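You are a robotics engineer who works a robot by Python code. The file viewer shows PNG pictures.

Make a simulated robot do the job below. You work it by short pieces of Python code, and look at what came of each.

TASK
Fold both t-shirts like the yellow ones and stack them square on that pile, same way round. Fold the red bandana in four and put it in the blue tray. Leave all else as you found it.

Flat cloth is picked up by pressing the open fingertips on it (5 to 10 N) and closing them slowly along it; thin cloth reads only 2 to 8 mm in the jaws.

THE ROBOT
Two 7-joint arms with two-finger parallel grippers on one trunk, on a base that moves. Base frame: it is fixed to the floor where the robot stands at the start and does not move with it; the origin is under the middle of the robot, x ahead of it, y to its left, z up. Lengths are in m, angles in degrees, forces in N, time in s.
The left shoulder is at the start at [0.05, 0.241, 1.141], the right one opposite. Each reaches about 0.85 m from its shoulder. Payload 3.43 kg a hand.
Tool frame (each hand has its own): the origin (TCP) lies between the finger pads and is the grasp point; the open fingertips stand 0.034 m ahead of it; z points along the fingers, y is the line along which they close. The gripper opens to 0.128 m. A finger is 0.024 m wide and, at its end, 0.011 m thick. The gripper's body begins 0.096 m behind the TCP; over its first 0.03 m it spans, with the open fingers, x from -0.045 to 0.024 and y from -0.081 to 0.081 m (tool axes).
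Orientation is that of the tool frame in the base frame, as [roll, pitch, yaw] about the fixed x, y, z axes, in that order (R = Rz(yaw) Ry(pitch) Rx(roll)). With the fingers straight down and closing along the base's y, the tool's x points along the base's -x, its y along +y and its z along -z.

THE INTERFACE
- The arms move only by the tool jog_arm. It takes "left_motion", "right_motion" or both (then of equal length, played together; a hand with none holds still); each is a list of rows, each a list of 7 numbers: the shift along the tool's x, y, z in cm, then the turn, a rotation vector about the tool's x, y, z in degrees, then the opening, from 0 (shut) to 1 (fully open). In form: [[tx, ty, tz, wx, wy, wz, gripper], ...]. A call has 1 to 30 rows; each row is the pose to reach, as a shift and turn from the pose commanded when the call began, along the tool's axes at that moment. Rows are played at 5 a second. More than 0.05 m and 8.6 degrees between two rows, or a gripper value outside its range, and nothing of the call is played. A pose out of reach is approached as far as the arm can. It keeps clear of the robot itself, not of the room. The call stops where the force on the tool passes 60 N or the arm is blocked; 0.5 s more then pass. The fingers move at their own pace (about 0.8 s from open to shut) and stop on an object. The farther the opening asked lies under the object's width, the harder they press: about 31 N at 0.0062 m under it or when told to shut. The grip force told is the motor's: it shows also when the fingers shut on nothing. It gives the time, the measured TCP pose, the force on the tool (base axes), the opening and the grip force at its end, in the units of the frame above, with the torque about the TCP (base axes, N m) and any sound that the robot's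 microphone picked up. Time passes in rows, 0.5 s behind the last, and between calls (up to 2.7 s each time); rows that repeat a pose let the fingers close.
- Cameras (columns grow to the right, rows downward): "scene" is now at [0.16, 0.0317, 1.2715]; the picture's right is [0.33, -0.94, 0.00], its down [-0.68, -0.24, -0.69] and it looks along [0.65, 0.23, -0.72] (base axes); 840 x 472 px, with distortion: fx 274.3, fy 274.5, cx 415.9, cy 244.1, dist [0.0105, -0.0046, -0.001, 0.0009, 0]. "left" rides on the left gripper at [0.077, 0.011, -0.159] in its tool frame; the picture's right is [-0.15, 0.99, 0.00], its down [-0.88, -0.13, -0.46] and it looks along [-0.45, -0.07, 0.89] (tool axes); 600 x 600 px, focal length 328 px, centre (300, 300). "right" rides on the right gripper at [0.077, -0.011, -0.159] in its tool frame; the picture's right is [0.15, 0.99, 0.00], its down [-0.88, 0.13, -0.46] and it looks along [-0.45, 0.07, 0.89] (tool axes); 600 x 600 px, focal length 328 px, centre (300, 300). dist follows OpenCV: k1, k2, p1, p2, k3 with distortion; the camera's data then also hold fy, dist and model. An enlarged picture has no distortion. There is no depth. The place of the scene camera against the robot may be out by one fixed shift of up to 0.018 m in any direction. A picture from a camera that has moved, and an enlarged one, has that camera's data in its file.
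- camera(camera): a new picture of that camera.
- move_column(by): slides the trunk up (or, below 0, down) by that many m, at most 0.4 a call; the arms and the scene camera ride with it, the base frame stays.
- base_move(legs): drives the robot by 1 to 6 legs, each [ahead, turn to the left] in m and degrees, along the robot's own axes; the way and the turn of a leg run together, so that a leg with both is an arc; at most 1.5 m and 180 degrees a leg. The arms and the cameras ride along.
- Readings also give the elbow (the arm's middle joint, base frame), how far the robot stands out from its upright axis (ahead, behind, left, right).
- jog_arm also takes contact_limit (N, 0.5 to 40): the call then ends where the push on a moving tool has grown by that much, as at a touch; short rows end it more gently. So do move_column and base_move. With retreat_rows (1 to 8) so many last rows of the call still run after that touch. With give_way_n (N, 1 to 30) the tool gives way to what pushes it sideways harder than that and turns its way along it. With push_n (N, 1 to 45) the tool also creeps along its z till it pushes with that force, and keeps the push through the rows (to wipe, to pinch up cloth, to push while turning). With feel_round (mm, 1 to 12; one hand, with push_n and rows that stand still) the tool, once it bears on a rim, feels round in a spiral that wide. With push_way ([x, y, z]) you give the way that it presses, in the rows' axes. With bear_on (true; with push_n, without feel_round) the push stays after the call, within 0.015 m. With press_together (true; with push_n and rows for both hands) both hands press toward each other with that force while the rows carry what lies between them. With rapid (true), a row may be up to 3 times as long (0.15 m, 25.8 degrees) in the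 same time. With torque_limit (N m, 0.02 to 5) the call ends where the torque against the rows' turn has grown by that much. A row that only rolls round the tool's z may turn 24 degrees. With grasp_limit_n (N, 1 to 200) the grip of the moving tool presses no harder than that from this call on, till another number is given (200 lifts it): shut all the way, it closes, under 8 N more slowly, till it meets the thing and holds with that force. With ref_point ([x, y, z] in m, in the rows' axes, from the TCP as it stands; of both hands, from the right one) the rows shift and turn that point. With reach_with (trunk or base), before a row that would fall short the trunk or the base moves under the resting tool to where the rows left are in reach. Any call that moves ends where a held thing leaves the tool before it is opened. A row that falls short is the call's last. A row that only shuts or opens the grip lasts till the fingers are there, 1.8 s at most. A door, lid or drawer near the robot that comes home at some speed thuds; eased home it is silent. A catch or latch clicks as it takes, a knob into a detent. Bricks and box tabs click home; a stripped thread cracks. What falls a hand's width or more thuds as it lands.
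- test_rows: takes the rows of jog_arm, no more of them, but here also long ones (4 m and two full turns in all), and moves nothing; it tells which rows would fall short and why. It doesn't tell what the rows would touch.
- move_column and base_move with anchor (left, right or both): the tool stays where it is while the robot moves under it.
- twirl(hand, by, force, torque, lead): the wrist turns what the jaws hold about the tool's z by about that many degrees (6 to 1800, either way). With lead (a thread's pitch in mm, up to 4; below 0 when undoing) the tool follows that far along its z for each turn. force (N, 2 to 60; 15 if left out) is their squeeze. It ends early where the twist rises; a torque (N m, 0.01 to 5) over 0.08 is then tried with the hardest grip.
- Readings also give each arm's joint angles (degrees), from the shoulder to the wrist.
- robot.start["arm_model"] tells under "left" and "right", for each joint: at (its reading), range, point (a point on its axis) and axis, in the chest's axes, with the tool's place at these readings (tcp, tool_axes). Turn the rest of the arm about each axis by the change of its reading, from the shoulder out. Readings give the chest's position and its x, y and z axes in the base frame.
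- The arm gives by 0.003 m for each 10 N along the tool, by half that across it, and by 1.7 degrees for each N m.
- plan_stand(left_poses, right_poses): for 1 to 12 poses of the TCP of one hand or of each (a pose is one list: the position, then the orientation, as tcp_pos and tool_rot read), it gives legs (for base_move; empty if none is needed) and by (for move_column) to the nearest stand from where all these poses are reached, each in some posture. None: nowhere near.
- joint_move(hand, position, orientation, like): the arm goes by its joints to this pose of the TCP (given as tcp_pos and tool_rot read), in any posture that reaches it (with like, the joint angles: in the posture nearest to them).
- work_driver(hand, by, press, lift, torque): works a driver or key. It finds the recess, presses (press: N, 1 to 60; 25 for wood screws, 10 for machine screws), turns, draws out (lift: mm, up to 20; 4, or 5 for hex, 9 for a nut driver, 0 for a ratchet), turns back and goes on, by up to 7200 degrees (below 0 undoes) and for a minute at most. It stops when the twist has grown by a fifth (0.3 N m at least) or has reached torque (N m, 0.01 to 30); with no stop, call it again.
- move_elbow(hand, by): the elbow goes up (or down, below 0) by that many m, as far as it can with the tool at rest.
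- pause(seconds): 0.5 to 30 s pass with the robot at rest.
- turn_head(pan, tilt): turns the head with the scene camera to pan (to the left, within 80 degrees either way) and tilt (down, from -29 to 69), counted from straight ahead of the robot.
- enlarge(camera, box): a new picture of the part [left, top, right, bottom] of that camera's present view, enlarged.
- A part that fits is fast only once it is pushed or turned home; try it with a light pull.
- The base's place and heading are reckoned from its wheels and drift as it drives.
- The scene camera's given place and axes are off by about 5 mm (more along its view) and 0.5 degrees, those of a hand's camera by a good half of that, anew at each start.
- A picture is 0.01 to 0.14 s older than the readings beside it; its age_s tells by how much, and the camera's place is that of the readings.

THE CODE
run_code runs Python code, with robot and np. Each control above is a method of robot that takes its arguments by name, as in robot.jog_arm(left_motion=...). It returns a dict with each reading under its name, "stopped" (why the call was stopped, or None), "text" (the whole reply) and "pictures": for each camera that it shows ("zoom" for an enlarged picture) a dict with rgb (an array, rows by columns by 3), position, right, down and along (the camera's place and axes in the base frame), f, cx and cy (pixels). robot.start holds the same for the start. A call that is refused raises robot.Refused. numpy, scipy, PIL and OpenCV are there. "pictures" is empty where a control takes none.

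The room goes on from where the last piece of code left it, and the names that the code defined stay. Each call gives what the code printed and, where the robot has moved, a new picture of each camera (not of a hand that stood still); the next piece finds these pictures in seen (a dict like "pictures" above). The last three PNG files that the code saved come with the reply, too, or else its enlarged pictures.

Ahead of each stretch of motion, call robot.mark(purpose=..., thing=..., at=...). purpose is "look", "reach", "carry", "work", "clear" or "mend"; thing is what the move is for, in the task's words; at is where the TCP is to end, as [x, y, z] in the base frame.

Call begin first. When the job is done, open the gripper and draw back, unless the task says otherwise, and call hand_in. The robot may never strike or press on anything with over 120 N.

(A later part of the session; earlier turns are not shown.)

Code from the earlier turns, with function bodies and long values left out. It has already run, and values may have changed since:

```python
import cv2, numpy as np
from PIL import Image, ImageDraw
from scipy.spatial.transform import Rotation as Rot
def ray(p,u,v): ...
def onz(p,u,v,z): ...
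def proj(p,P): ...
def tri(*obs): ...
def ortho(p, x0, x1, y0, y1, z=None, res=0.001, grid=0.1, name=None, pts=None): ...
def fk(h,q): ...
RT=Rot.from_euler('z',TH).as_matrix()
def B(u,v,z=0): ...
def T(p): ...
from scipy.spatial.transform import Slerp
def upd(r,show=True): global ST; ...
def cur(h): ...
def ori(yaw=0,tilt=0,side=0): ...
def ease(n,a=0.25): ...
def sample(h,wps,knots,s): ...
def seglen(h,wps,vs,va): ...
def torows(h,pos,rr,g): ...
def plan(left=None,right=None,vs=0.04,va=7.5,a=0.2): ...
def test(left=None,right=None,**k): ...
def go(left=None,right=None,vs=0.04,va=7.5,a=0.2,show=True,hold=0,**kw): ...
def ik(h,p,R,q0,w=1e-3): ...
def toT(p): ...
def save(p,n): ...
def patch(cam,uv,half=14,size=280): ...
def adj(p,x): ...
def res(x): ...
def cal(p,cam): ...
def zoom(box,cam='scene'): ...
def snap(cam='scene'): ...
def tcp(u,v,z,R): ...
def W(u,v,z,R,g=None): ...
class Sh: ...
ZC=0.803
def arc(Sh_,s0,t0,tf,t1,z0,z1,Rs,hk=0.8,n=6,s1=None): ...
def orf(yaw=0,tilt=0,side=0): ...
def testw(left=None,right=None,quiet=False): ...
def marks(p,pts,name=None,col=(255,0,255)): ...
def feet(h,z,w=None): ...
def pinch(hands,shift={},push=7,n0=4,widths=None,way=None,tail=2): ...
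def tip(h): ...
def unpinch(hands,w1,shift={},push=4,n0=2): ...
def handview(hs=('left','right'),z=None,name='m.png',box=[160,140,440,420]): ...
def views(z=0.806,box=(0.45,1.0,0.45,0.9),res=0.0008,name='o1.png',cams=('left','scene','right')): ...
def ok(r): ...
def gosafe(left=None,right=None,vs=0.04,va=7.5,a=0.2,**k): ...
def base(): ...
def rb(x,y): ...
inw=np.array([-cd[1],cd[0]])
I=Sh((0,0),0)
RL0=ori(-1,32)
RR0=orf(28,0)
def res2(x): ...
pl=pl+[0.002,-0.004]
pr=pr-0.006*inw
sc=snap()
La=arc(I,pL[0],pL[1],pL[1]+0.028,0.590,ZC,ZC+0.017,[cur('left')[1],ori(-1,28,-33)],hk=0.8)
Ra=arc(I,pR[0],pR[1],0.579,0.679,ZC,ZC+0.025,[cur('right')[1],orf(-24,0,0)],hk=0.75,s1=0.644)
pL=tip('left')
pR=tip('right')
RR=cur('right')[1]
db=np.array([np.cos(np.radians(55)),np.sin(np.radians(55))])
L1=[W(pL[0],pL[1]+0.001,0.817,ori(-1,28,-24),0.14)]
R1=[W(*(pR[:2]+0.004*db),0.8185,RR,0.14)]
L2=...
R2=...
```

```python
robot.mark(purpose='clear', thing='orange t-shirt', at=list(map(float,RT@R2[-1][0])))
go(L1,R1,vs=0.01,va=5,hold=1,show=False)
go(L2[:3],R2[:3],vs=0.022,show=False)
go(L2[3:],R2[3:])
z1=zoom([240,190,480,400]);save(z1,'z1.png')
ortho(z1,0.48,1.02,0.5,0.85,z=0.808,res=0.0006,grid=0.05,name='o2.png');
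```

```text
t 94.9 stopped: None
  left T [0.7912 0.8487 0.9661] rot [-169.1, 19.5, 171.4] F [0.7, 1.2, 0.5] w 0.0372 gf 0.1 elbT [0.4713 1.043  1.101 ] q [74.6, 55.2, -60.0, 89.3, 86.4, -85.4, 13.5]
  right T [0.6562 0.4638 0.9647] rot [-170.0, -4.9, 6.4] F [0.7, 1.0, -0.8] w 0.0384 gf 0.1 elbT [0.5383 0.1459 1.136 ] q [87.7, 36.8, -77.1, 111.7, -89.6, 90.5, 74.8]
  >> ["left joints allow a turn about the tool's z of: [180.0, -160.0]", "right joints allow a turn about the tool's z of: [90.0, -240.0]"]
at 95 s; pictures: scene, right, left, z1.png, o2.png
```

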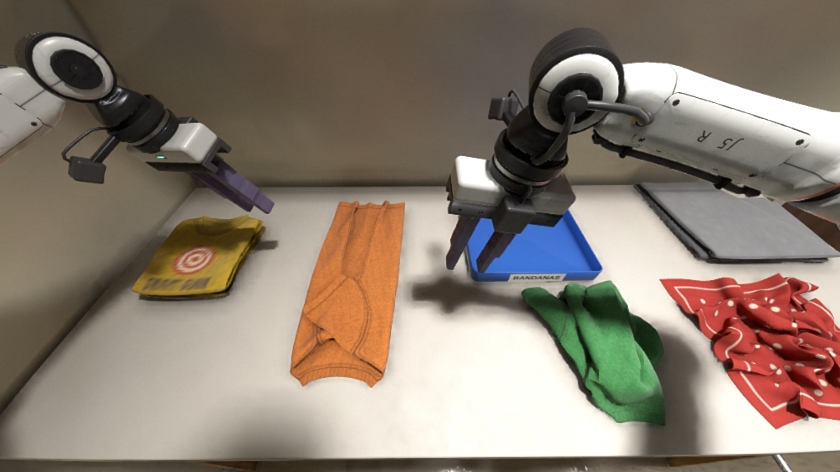

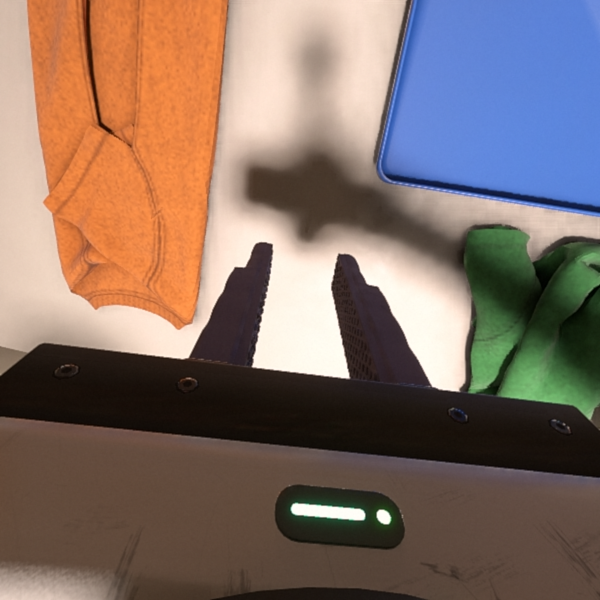

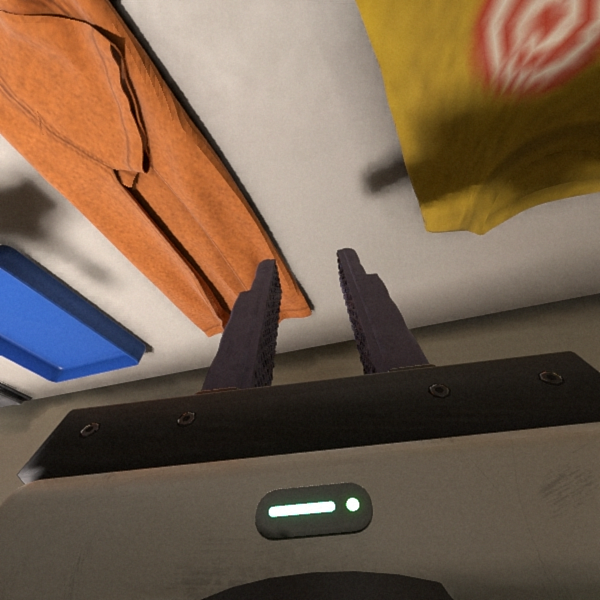

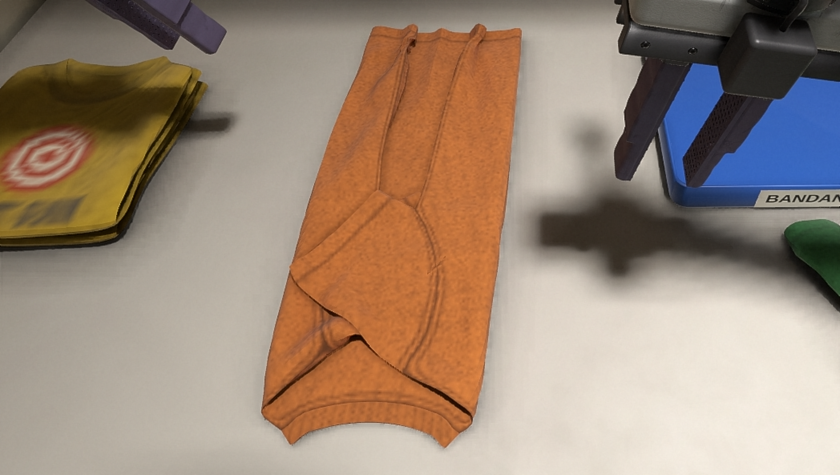

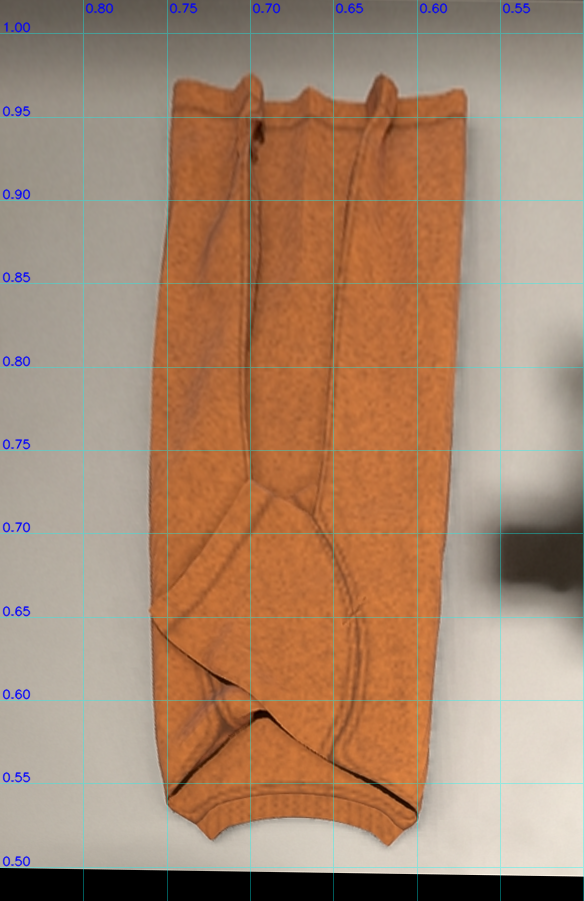

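```python
def dirv(a): return np.array([np.cos(np.radians(a)),np.sin(np.radians(a))])
cL=np.array([0.965,0.746]);cR=np.array([0.962,0.572])
YW=52;TL=34
dL=-dirv(90-YW);dR=-dirv(-(90-YW))      # inward along the closing line
w0=0.044;gH=w0/0.128
RL0=ori(-YW,TL);RR0=orf(YW,TL)
# contact edge lies 0.01 behind the middle of the finger ends
pl=cL+(0.017+w0/2)*dL+0.008*dirv(-YW);pr=cR+(0.017+w0/2)*dR+0.008*dirv(YW)
print(pl,pr)
def arcu(p0,p1,z0,z1,h,Rs,n=6):
    out=[];sl=Slerp(np.linspace(0,1,len(Rs)),Rot.from_matrix(np.array(Rs)))
    for k in range(1,n+1):
        f=k/n;a=np.pi*f;c=(1-np.cos(a))/2
        out.append(W(*(np.array(p0[:2])+(np.array(p1)-p0[:2])*c),z0+(z1-z0)*c+h*np.sin(a),sl(f).as_matrix()))
    return out
L=[W(pl[0]-0.02,pl[1]+0.03,0.87,RL0,gH),W(*pl,ZC+0.028,RL0)]
Rr=[W(pr[0]-0.04,pr[1]-0.03,0.89,RR0,gH),W(*pr,ZC+0.028,RR0)]
gl_=pl+0.019*dL;gr_=pr+0.019*dR;print(gl_,gr_)
La=arcu(gl_,(0.575,gl_[1]+0.012),ZC,0.83,0.135,[RL0,ori(-90,TL),ori(-180+YW,TL)])
Ra=arcu(gr_,(0.575,gr_[1]+0.012),ZC,0.83,0.135,[RR0,orf(90,TL),orf(180-YW,TL)])
testw(L+[W(*gl_,ZC,RL0)]+La,Rr+[W(*gr_,ZC,RR0)]+Ra);
```

```text
[0.9392 0.7157] [0.9362 0.6023]
[0.9242 0.704 ] [0.9212 0.614 ]
every row is in reach
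at 95 s; pictures: scene
```

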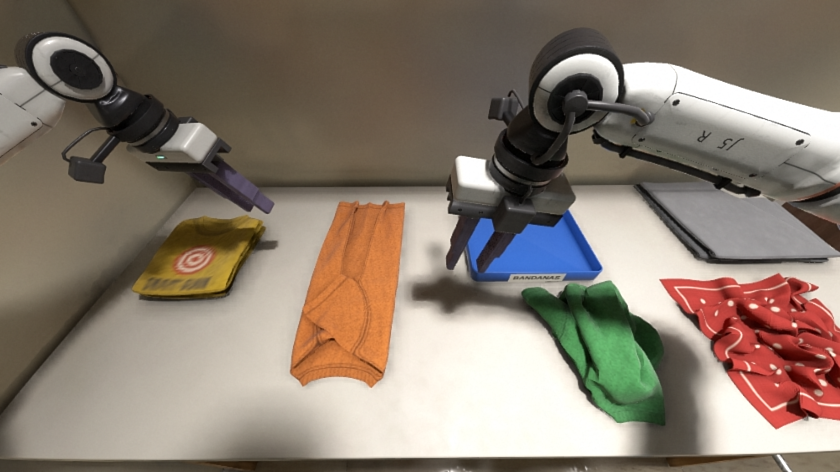

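```python
robot.mark(purpose='reach', thing='orange t-shirt', at=list(map(float,RT@L[-1][0])))
gosafe(L,Rr)
zl,zr=handview(z=0.808)
```

```text
t 97.7 stopped: None
  left T [0.9269 0.7303 0.8652] rot [179.8, 33.8, 134.9] F [1.6, 1.1, 0.6] w 0.0433 gf 0.1 elbT [0.5577 0.9168 1.056 ] q [70.6, 25.9, -62.1, 49.9, 83.9, -64.6, -36.9]
  right T [0.9241 0.588  0.8655] rot [179.8, -33.9, 59.6] F [0.4, 2.3, -0.3] w 0.0445 gf 0.0 elbT [0.5828 0.3337 1.079 ] q [77.5, 0.1, -75.9, 35.4, -96.5, 55.8, -22.5]
  >> ["left joints allow a turn about the tool's z of: [130.0, -210.0]", "right joints allow a turn about the tool's z of: [190.0, -150.0]"]
at 98 s; pictures: scene, right, left, m.png
```

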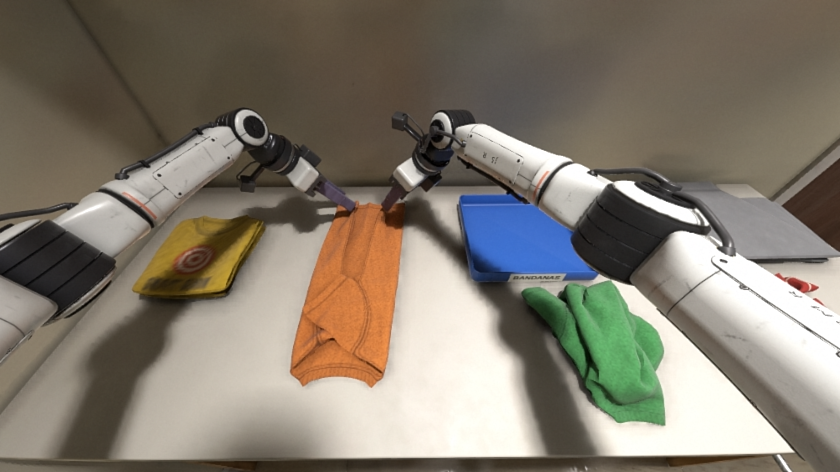

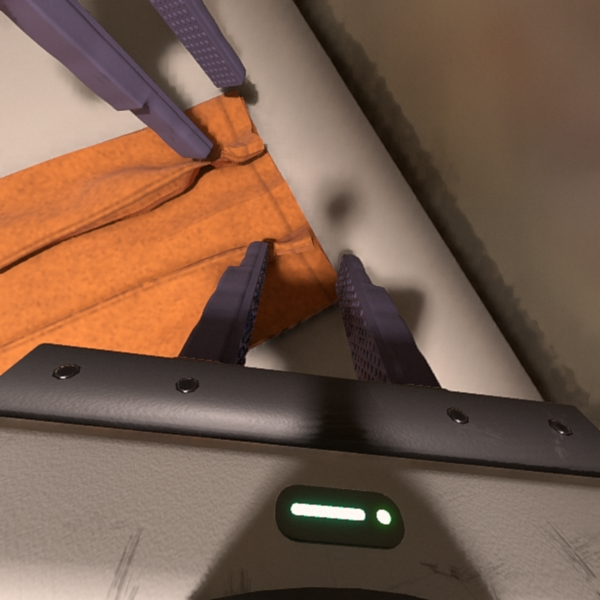

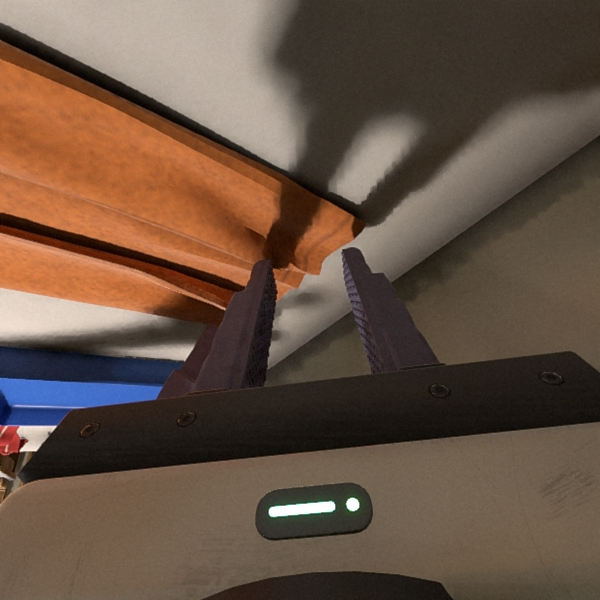

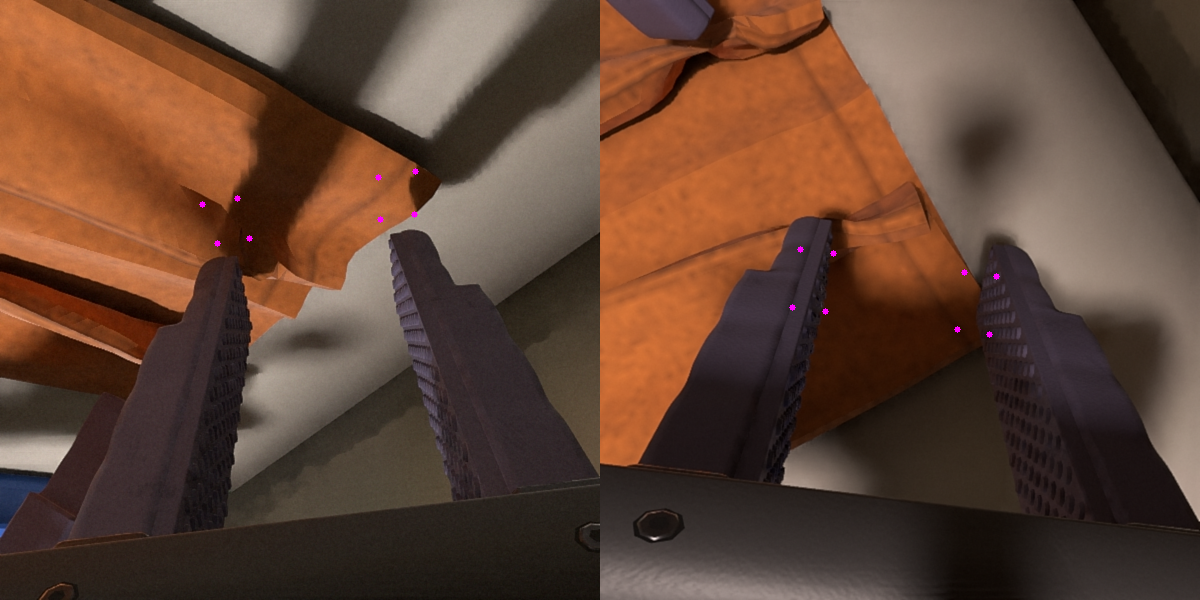

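```python
go([W(*pl,0.809,RL0)],[W(*pr,0.809,RR0)],vs=0.015,show=False)
pinch(['left','right'],{'left':dL,'right':dR},push=8,tail=3)
zl,zr=handview(z=0.806)
print(tip('left'),tip('right'))
z1=zoom([240,180,480,400])
ortho(z1,0.48,1.02,0.5,0.85,z=0.808,res=0.0006,grid=0.05,name='o2.png');
```

```text
t 101.9 stopped: None
  left T [0.9184 0.7133 0.8392] rot [179.5, 34.8, 135.6] F [1.3, 4.0, 10.2] w 0.0053 gf 3.5 elbT [0.5507 0.9167 1.037 ] q [66.8, 25.8, -62.2, 53.3, 81.4, -60.5, -33.7]
  right T [0.9167 0.6055 0.8379] rot [179.6, -34.6, 59.5] F [2.4, -2.0, 8.2] w 0.0063 gf 9.2 elbT [0.5784 0.3464 1.065 ] q [74.8, -2.2, -77.1, 33.9, -97.7, 51.9, -21.7]
  >> ['left_mean force: [2.84, 2.93, 7.83]', 'right_mean force: [1.75, -1.58, 8.96]', "left joints allow a turn about the tool's z of: [130.0, -210.0]", "right joints allow a turn about the tool's z of: [190.0, -150.0]"]
[0.9306 0.6982 0.8044] [0.9288 0.6206 0.8031]
at 102 s; pictures: scene, right, left, m.png, o2.png
```

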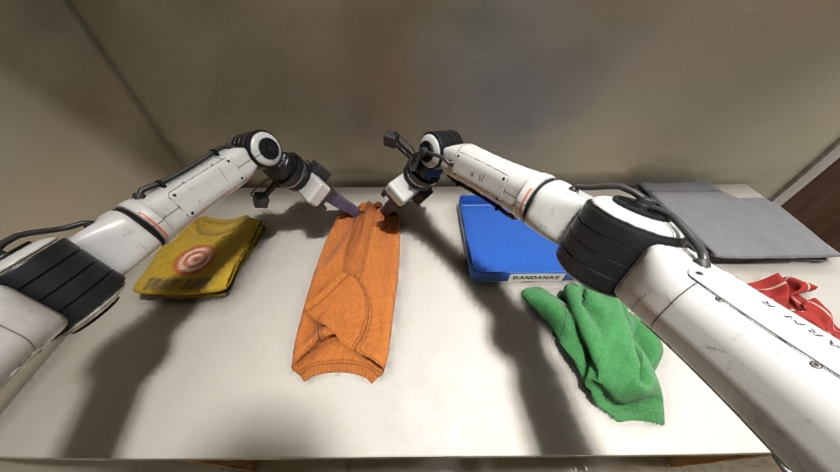

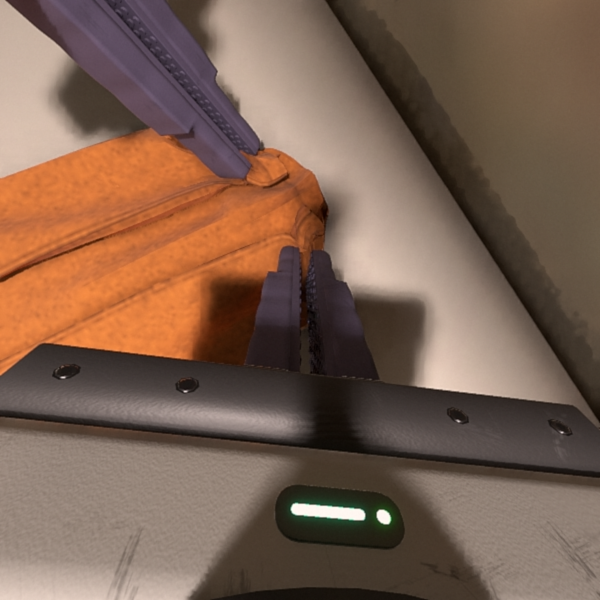

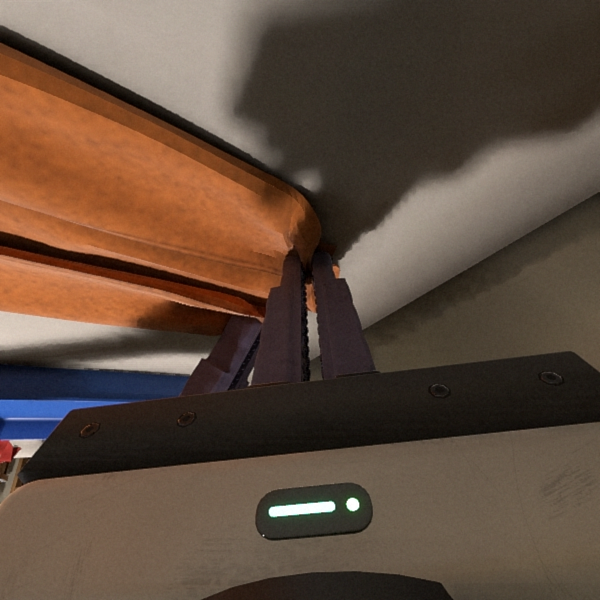

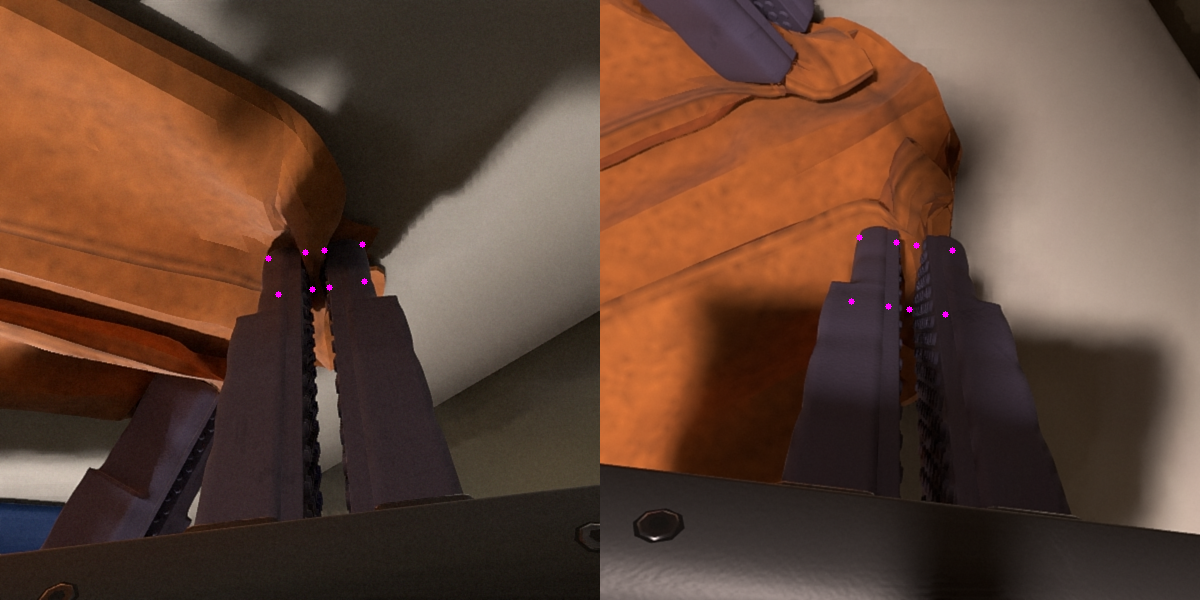

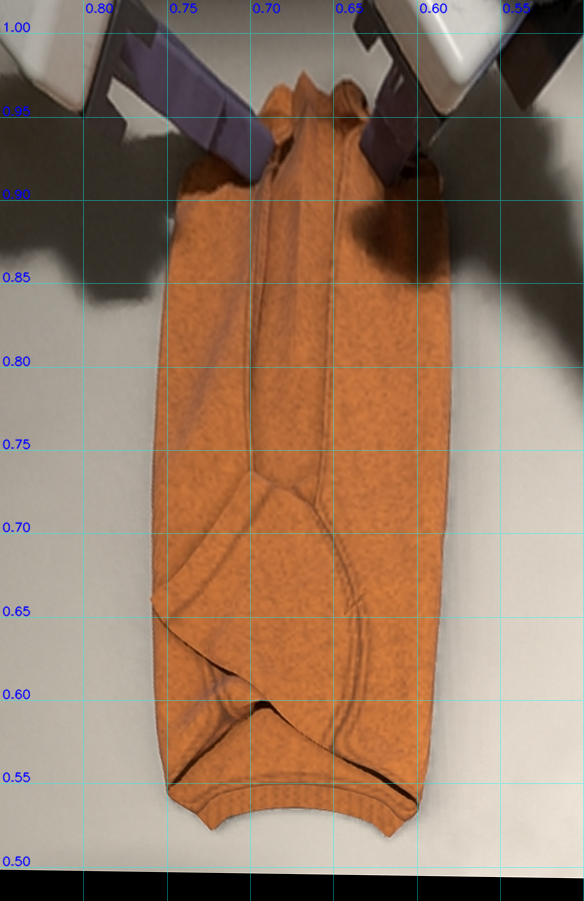

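```python
pL=tip('left');pR=tip('right')
La=arcu(pL,(0.573,0.716),ZC,0.828,0.135,[cur('left')[1],ori(-90,TL),ori(-180+YW,TL-6)])
Ra=arcu(pR,(0.573,0.628),ZC,0.828,0.135,[cur('right')[1],orf(90,TL),orf(180-YW,TL-6)])
robot.mark(purpose='work', thing='orange t-shirt', at=list(map(float,RT@La[-1][0])))
gosafe(La,Ra,vs=0.032,va=6)
z1=zoom([220,230,480,420]);save(z1,'z1.png')
views(z=0.812,box=(0.45,0.85,0.5,0.85),res=0.0007)
```

```text
t 105.8 stopped: None
  left T [0.5824 0.7298 0.8615] rot [-179.2, 28.3, 59.5] F [2.0, 1.9, 0.9] w 0.0051 gf 3.5 elbT [0.4524 1.0374 1.035 ] q [54.6, 53.4, -59.6, 111.1, 98.9, -91.3, -74.5]
  right T [0.5815 0.6156 0.8611] rot [-179.3, -28.5, 135.4] F [-1.6, 0.6, 1.4] w 0.0046 gf 30.9 elbT [0.5639 0.2424 1.042 ] q [70.0, 17.2, -79.6, 96.6, -85.6, 79.1, -52.9]
  >> ["left joints allow a turn about the tool's z of: [90.0, -250.0]", "right joints allow a turn about the tool's z of: [280.0, -120.0]"]
at 106 s; pictures: scene, right, left, z1.png, o1.png
```

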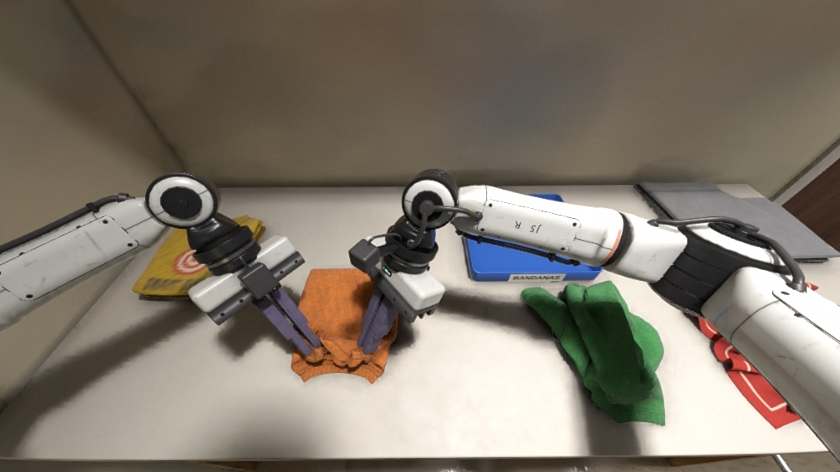

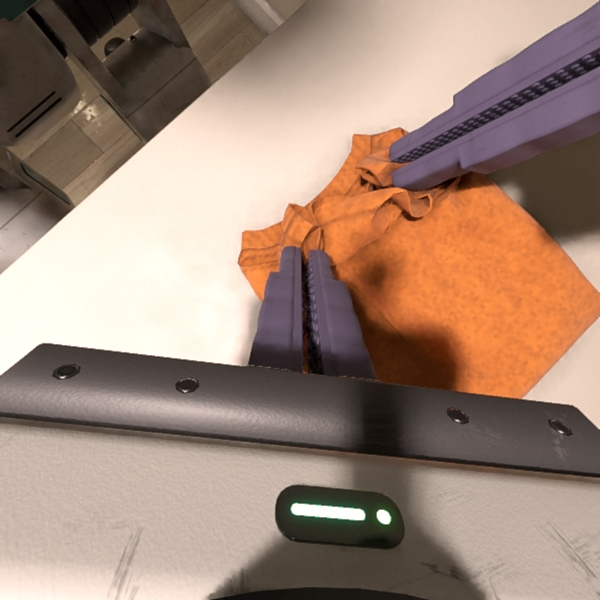

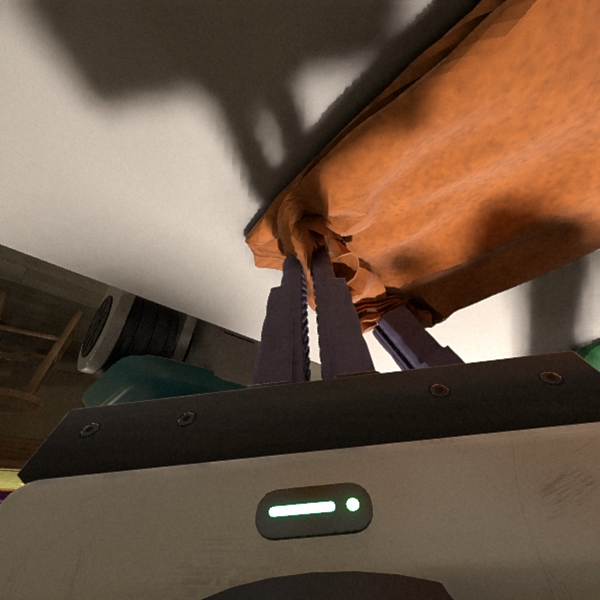

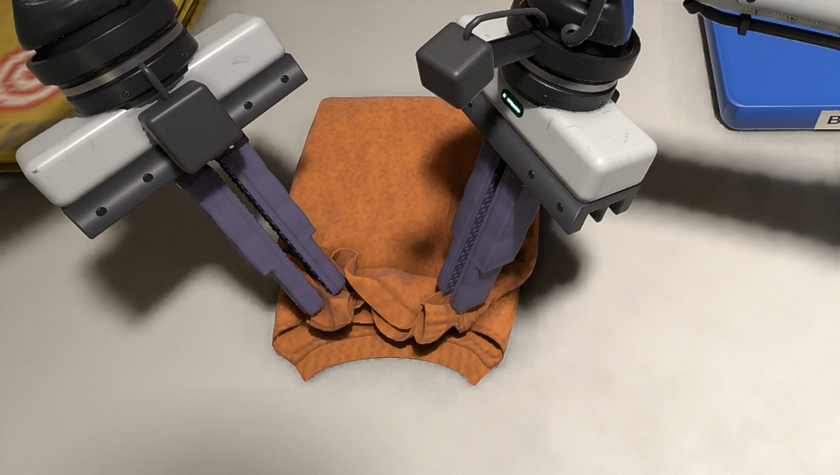

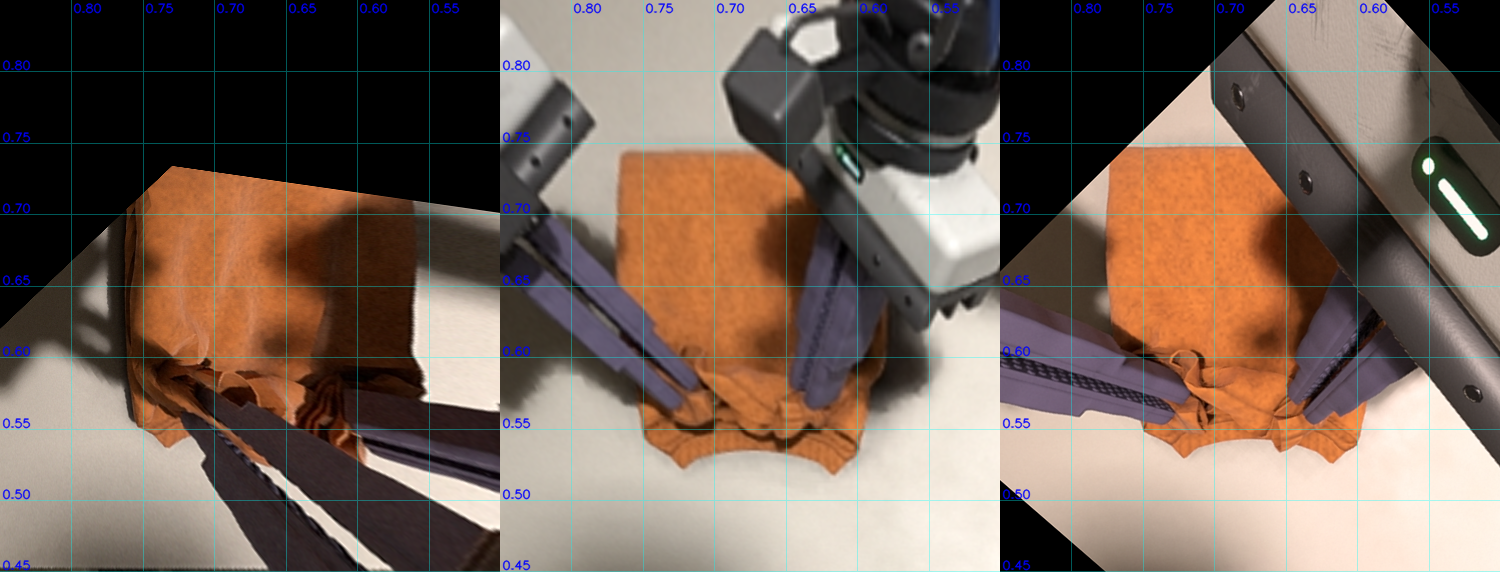

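```python
pL=tip('left');pR=tip('right');RL=cur('left')[1];RR=cur('right')[1]
eL=dirv(150);eR=dirv(-150)
L1=[W(*(pL[:2]+0.005*eL),0.821,RL,0.16)];R1=[W(*(pR[:2]+0.005*eR),0.821,RR,0.16)]
RL2=ori(-125,12);RR2=orf(125,12)
L2=[W(*(pL[:2]+0.035*eL),0.817,RL2,0.16),W(*(pL[:2]+0.075*eL),0.813,RL2,0.16),W(*(pL[:2]+0.08*eL+[0.01,0.01]),0.86,ori(-115,15),0.2),W(0.62,0.85,0.92,ori(-90,20),0.35)]
R2=[W(*(pR[:2]+0.035*eR),0.817,RR2,0.16),W(*(pR[:2]+0.075*eR),0.813,RR2,0.16),W(*(pR[:2]+0.08*eR+[0.01,-0.01]),0.86,orf(115,15),0.2),W(0.62,0.52,0.92,orf(90,20),0.35)]
r=test(L1+L2,R1+R2,vs=0.025)
if ok(r):
    robot.mark(purpose='clear', thing='orange t-shirt', at=list(map(float,RT@L2[-1][0])))
    go(L1,R1,vs=0.01,va=5,hold=1,show=False)
    go(L2,R2,vs=0.026)
    z1=zoom([240,240,440,400]);save(z1,'z1.png')
    views(z=0.812,box=(0.45,0.85,0.5,0.85),res=0.0007)
```

```text
14 rows: every row is in reach
t 110.7 stopped: None
  left T [0.6204 0.8614 0.956 ] rot [-179.8, 20.0, 97.2] F [2.2, 0.3, -0.6] w 0.0446 gf 0.0 elbT [0.3731 1.0951 1.106 ] q [59.7, 75.1, -48.5, 113.3, 104.1, -92.2, -52.3]
  right T [0.6199 0.5082 0.9561] rot [180.0, -20.0, 97.3] F [-0.1, 2.1, -1.5] w 0.0446 gf 0.1 elbT [0.5365 0.1481 1.103 ] q [80.1, 36.2, -71.8, 115.5, -87.8, 84.9, -12.2]
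  >> ["left joints allow a turn about the tool's z of: [120.0, -220.0]", "right joints allow a turn about the tool's z of: [180.0, -160.0]"]
at 111 s; pictures: scene, right, left, z1.png, o1.png
```

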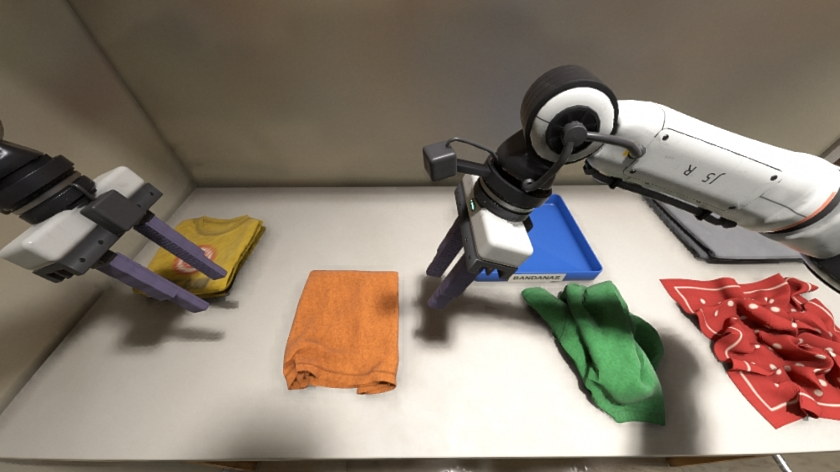

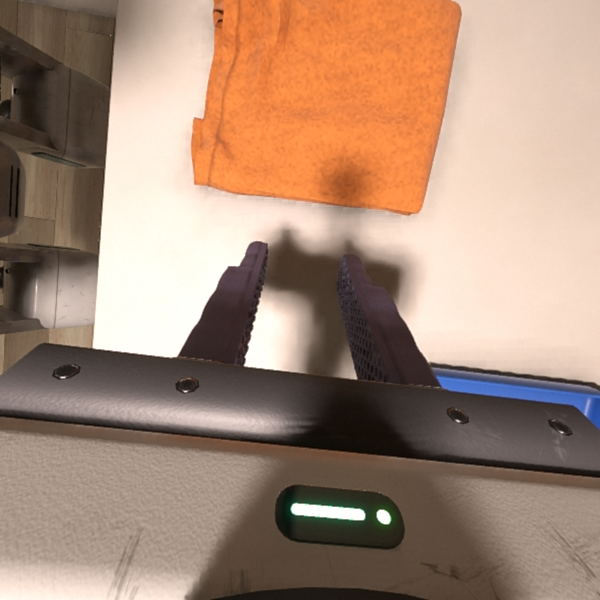

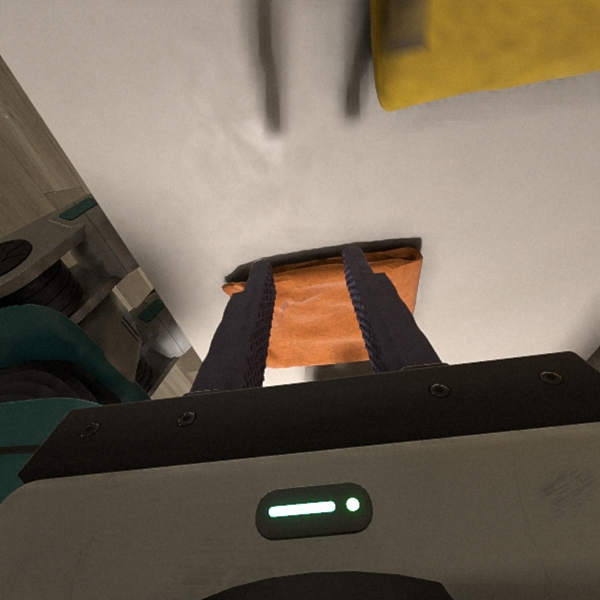

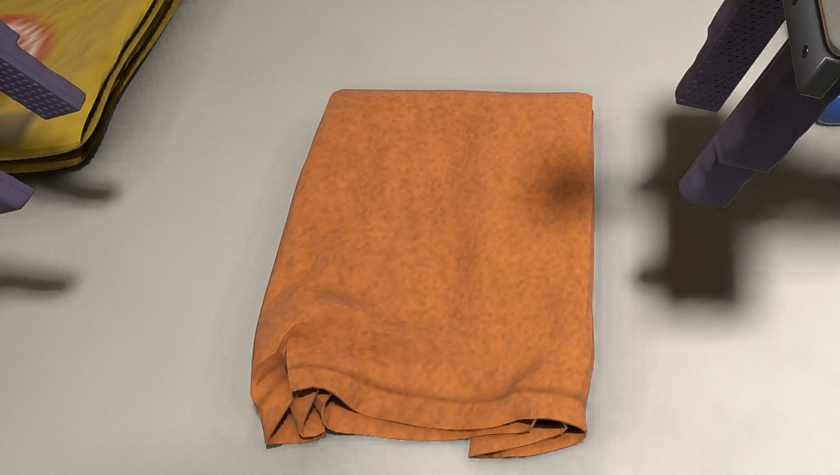

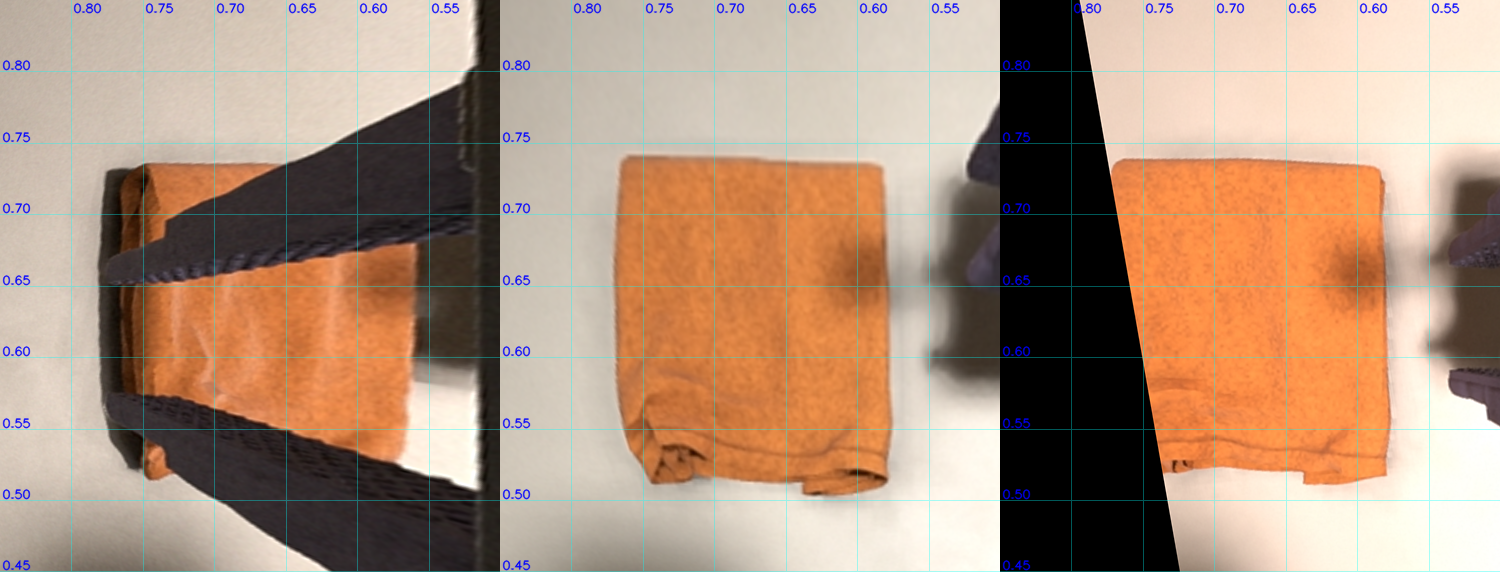

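```python
w0=0.046;gH=w0/0.128
RL0=ori(-91.5,0);RR0=orf(88.5,28)
pl=np.array([0.738-0.008-w0/2,0.731]);pr=np.array([0.734-0.008-w0/2,0.618])
L=[W(pl[0]-0.02,pl[1]+0.03,0.87,RL0,gH),W(*pl,0.838,RL0)]
Rr=[W(pr[0]-0.02,pr[1]-0.03,0.87,RR0,gH),W(*pr,0.838,RR0)]
robot.mark(purpose='reach', thing='orange t-shirt', at=list(map(float,RT@L[-1][0])))
gosafe(L,Rr)
zl,zr=handview(z=0.812)
```

```text
t 112.2 stopped: None
  left T [0.7081 0.7311 0.8723] rot [-179.7, -0.2, 96.0] F [2.4, 0.6, 0.4] w 0.0446 gf 0.1 elbT [0.5309 0.9667 1.057 ] q [69.4, 36.3, -68.2, 97.2, 74.7, -101.2, -34.7]
  right T [0.7025 0.6014 0.8735] rot [-179.9, -28.0, 96.0] F [-0.1, -0.2, -1.2] w 0.0446 gf 0.0 elbT [0.5617 0.2255 1.0519] q [71.5, 20.4, -76.1, 90.1, -96.4, 71.1, -23.7]
  >> ["left joints allow a turn about the tool's z of: [140.0, -210.0]", "right joints allow a turn about the tool's z of: [200.0, -140.0]"]
at 112 s; pictures: scene, right, left, m.png
```

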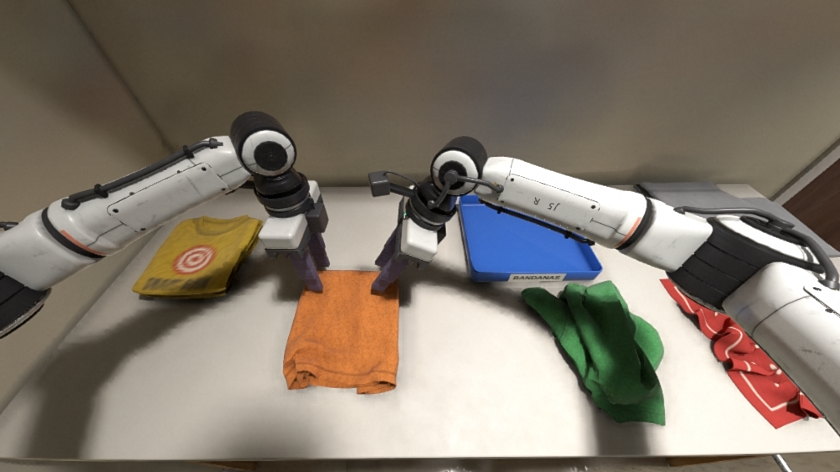

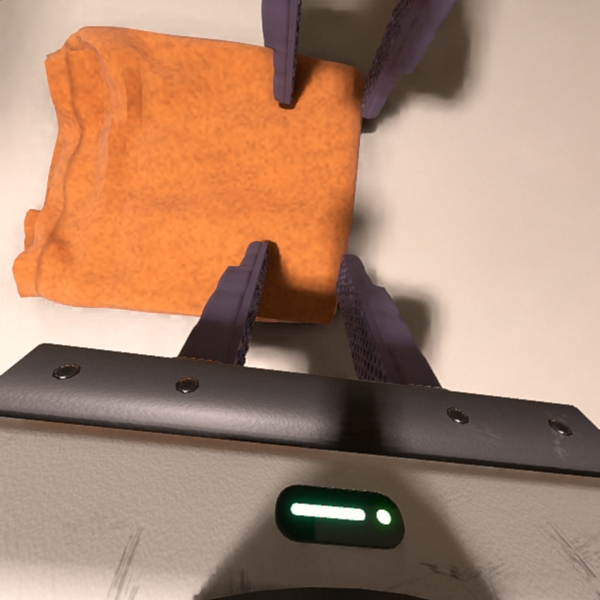

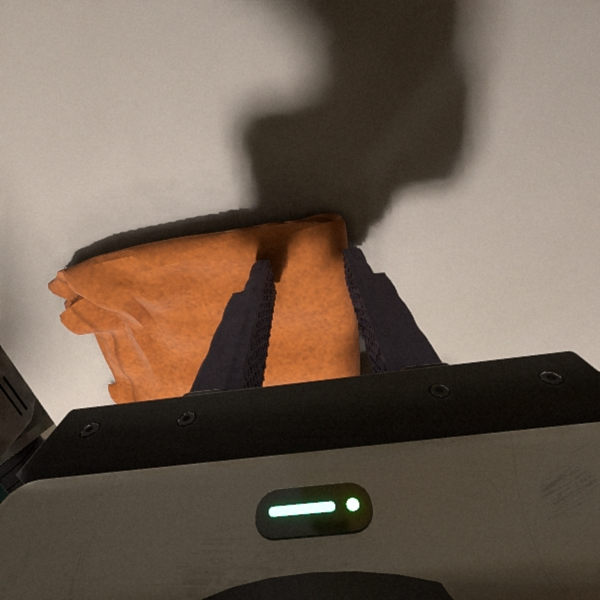

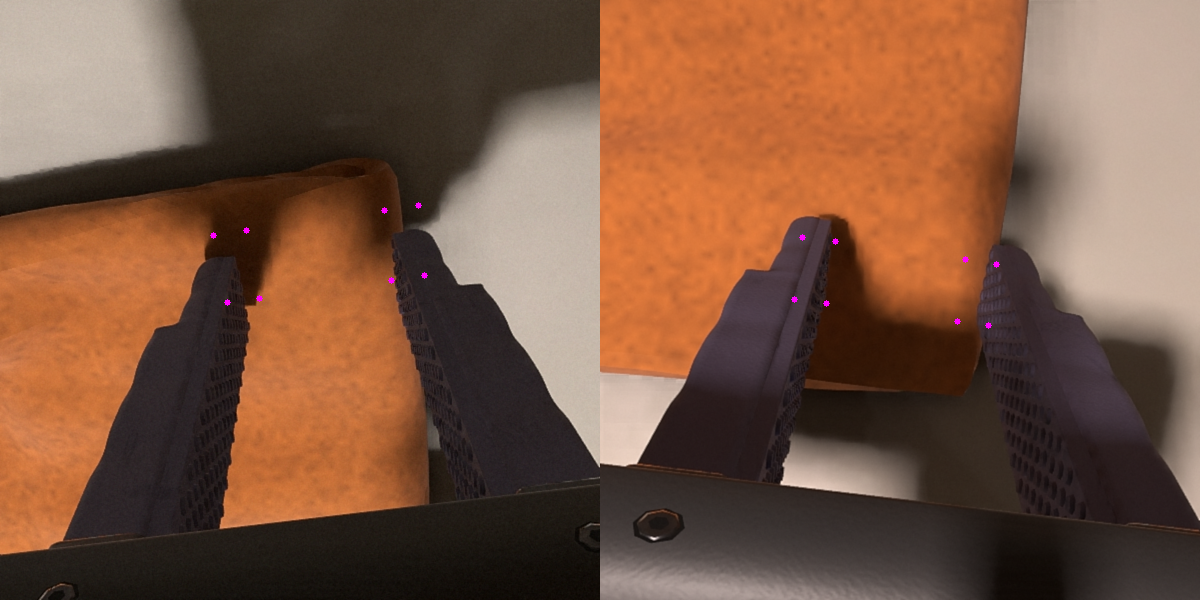

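```python
pl=pl+[-0.005,0];pr=pr+[-0.001,0]
go([W(*pl,0.811,RL0)],[W(*pr,0.811,RR0)],vs=0.015,show=False)
pinch(['left','right'],{'left':np.array([-1.,0]),'right':np.array([-1.,0])},push=8,tail=3,widths=[0.040,0.034,0.028,0.022,0.016,0.0])
zl,zr=handview(z=0.806)
print(tip('left'),tip('right'))
z1=zoom([240,240,440,400]);save(z1,'z1.png')
```

```text
t 116.0 stopped: None
  left T [0.6831 0.7304 0.846 ] rot [178.9, 0.5, 95.8] F [6.0, 0.1, 7.5] w 0.0072 gf 27.9 elbT [0.5146 0.9809 1.042 ] q [64.9, 39.6, -68.9, 104.2, 71.9, -97.7, -31.5]
  right T [0.6835 0.6055 0.8438] rot [179.4, -28.5, 95.9] F [2.9, 2.2, 7.7] w 0.0078 gf 24.3 elbT [0.554  0.2205 1.035 ] q [68.0, 21.5, -78.3, 93.9, -100.9, 67.4, -20.9]
  >> ['left_mean force: [5.93, 0.24, 7.5]', 'right_mean force: [2.71, 2.36, 8.65]', "left joints allow a turn about the tool's z of: [140.0, -210.0]", "right joints allow a turn about the tool's z of: [220.0, -150.0]"]
[0.6837 0.7301 0.8119] [0.6843 0.6217 0.8082]
at 116 s; pictures: scene, right, left, m.png, z1.png
```

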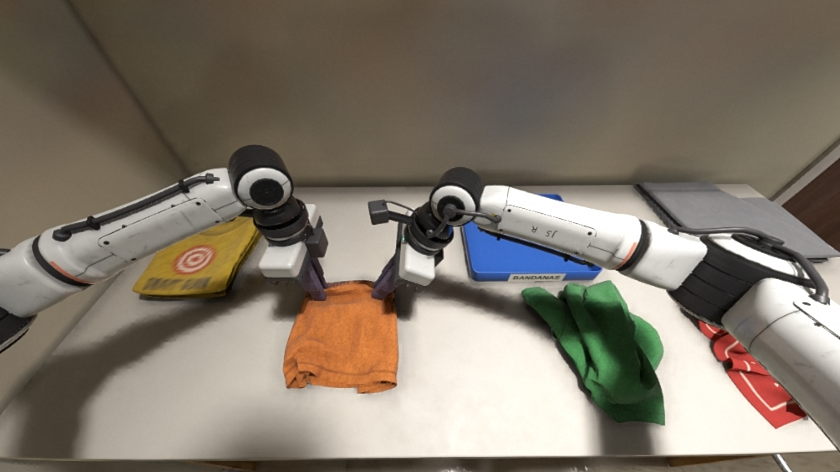

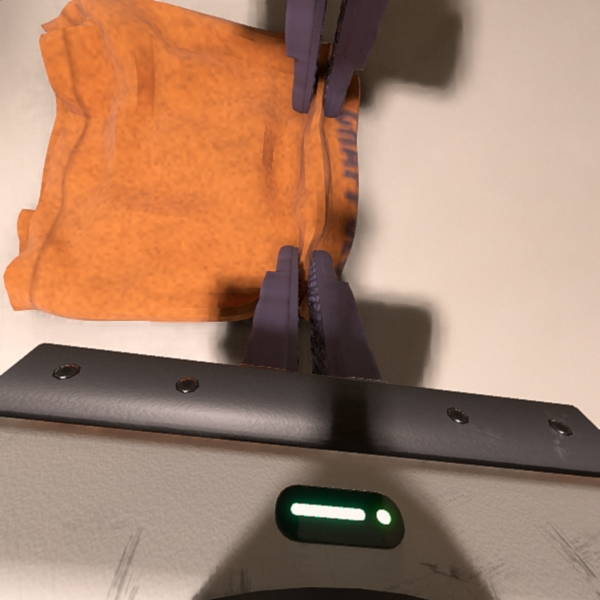

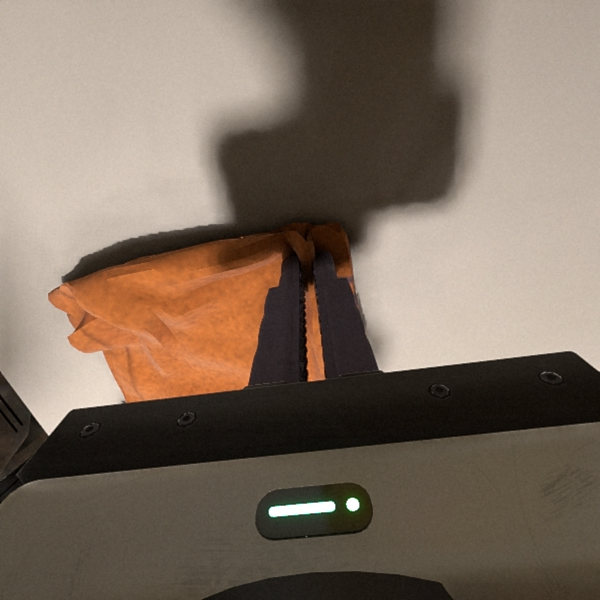

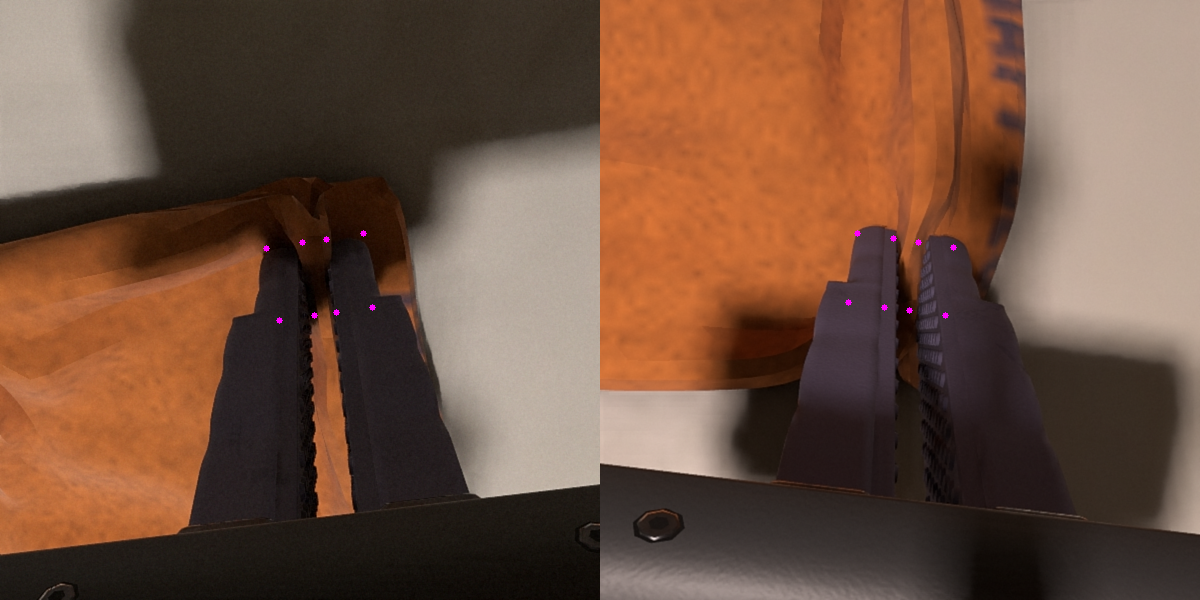

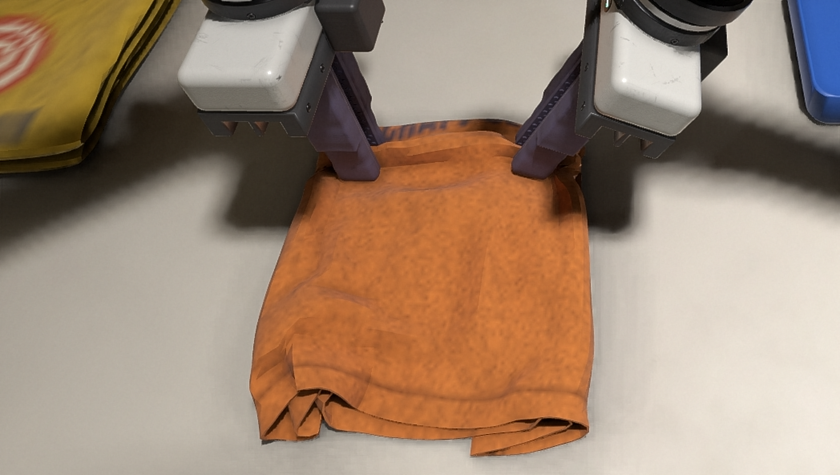

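```python
pL=tip('left');pR=tip('right')
robot.mark(purpose='carry', thing='orange t-shirt', at=list(map(float,RT@np.array([0.70,1.06,0.89]))))
gosafe([W(0.675,pL[1]+0.002,0.875,cur('left')[1])],[W(0.675,pR[1]-0.002,0.875,cur('right')[1])],vs=0.02)
zl=zoom([100,100,460,460],'left');zr=zoom([100,60,460,420],'right')
Image.fromarray(np.hstack([zl['rgb'],zr['rgb']])).save('m.png')
z1=zoom([240,220,440,400]);save(z1,'z1.png')
```

```text
t 117.3 stopped: None
  left T [0.6737 0.7321 0.9049] rot [179.5, 0.4, 95.8] F [3.1, -0.2, -1.2] w 0.007 gf 27.5 elbT [0.5225 0.9869 1.077 ] q [73.1, 40.9, -69.0, 107.2, 80.2, -102.4, -28.3]
  right T [0.6727 0.6043 0.9054] rot [180.0, -28.0, 95.7] F [-1.4, 2.6, -2.4] w 0.0078 gf 23.8 elbT [0.5626 0.2163 1.063 ] q [73.6, 22.1, -75.0, 98.5, -96.4, 73.5, -16.1]
  >> ["left joints allow a turn about the tool's z of: [140.0, -200.0]", "right joints allow a turn about the tool's z of: [190.0, -150.0]"]
at 117 s; pictures: scene, right, left, m.png, z1.png
```

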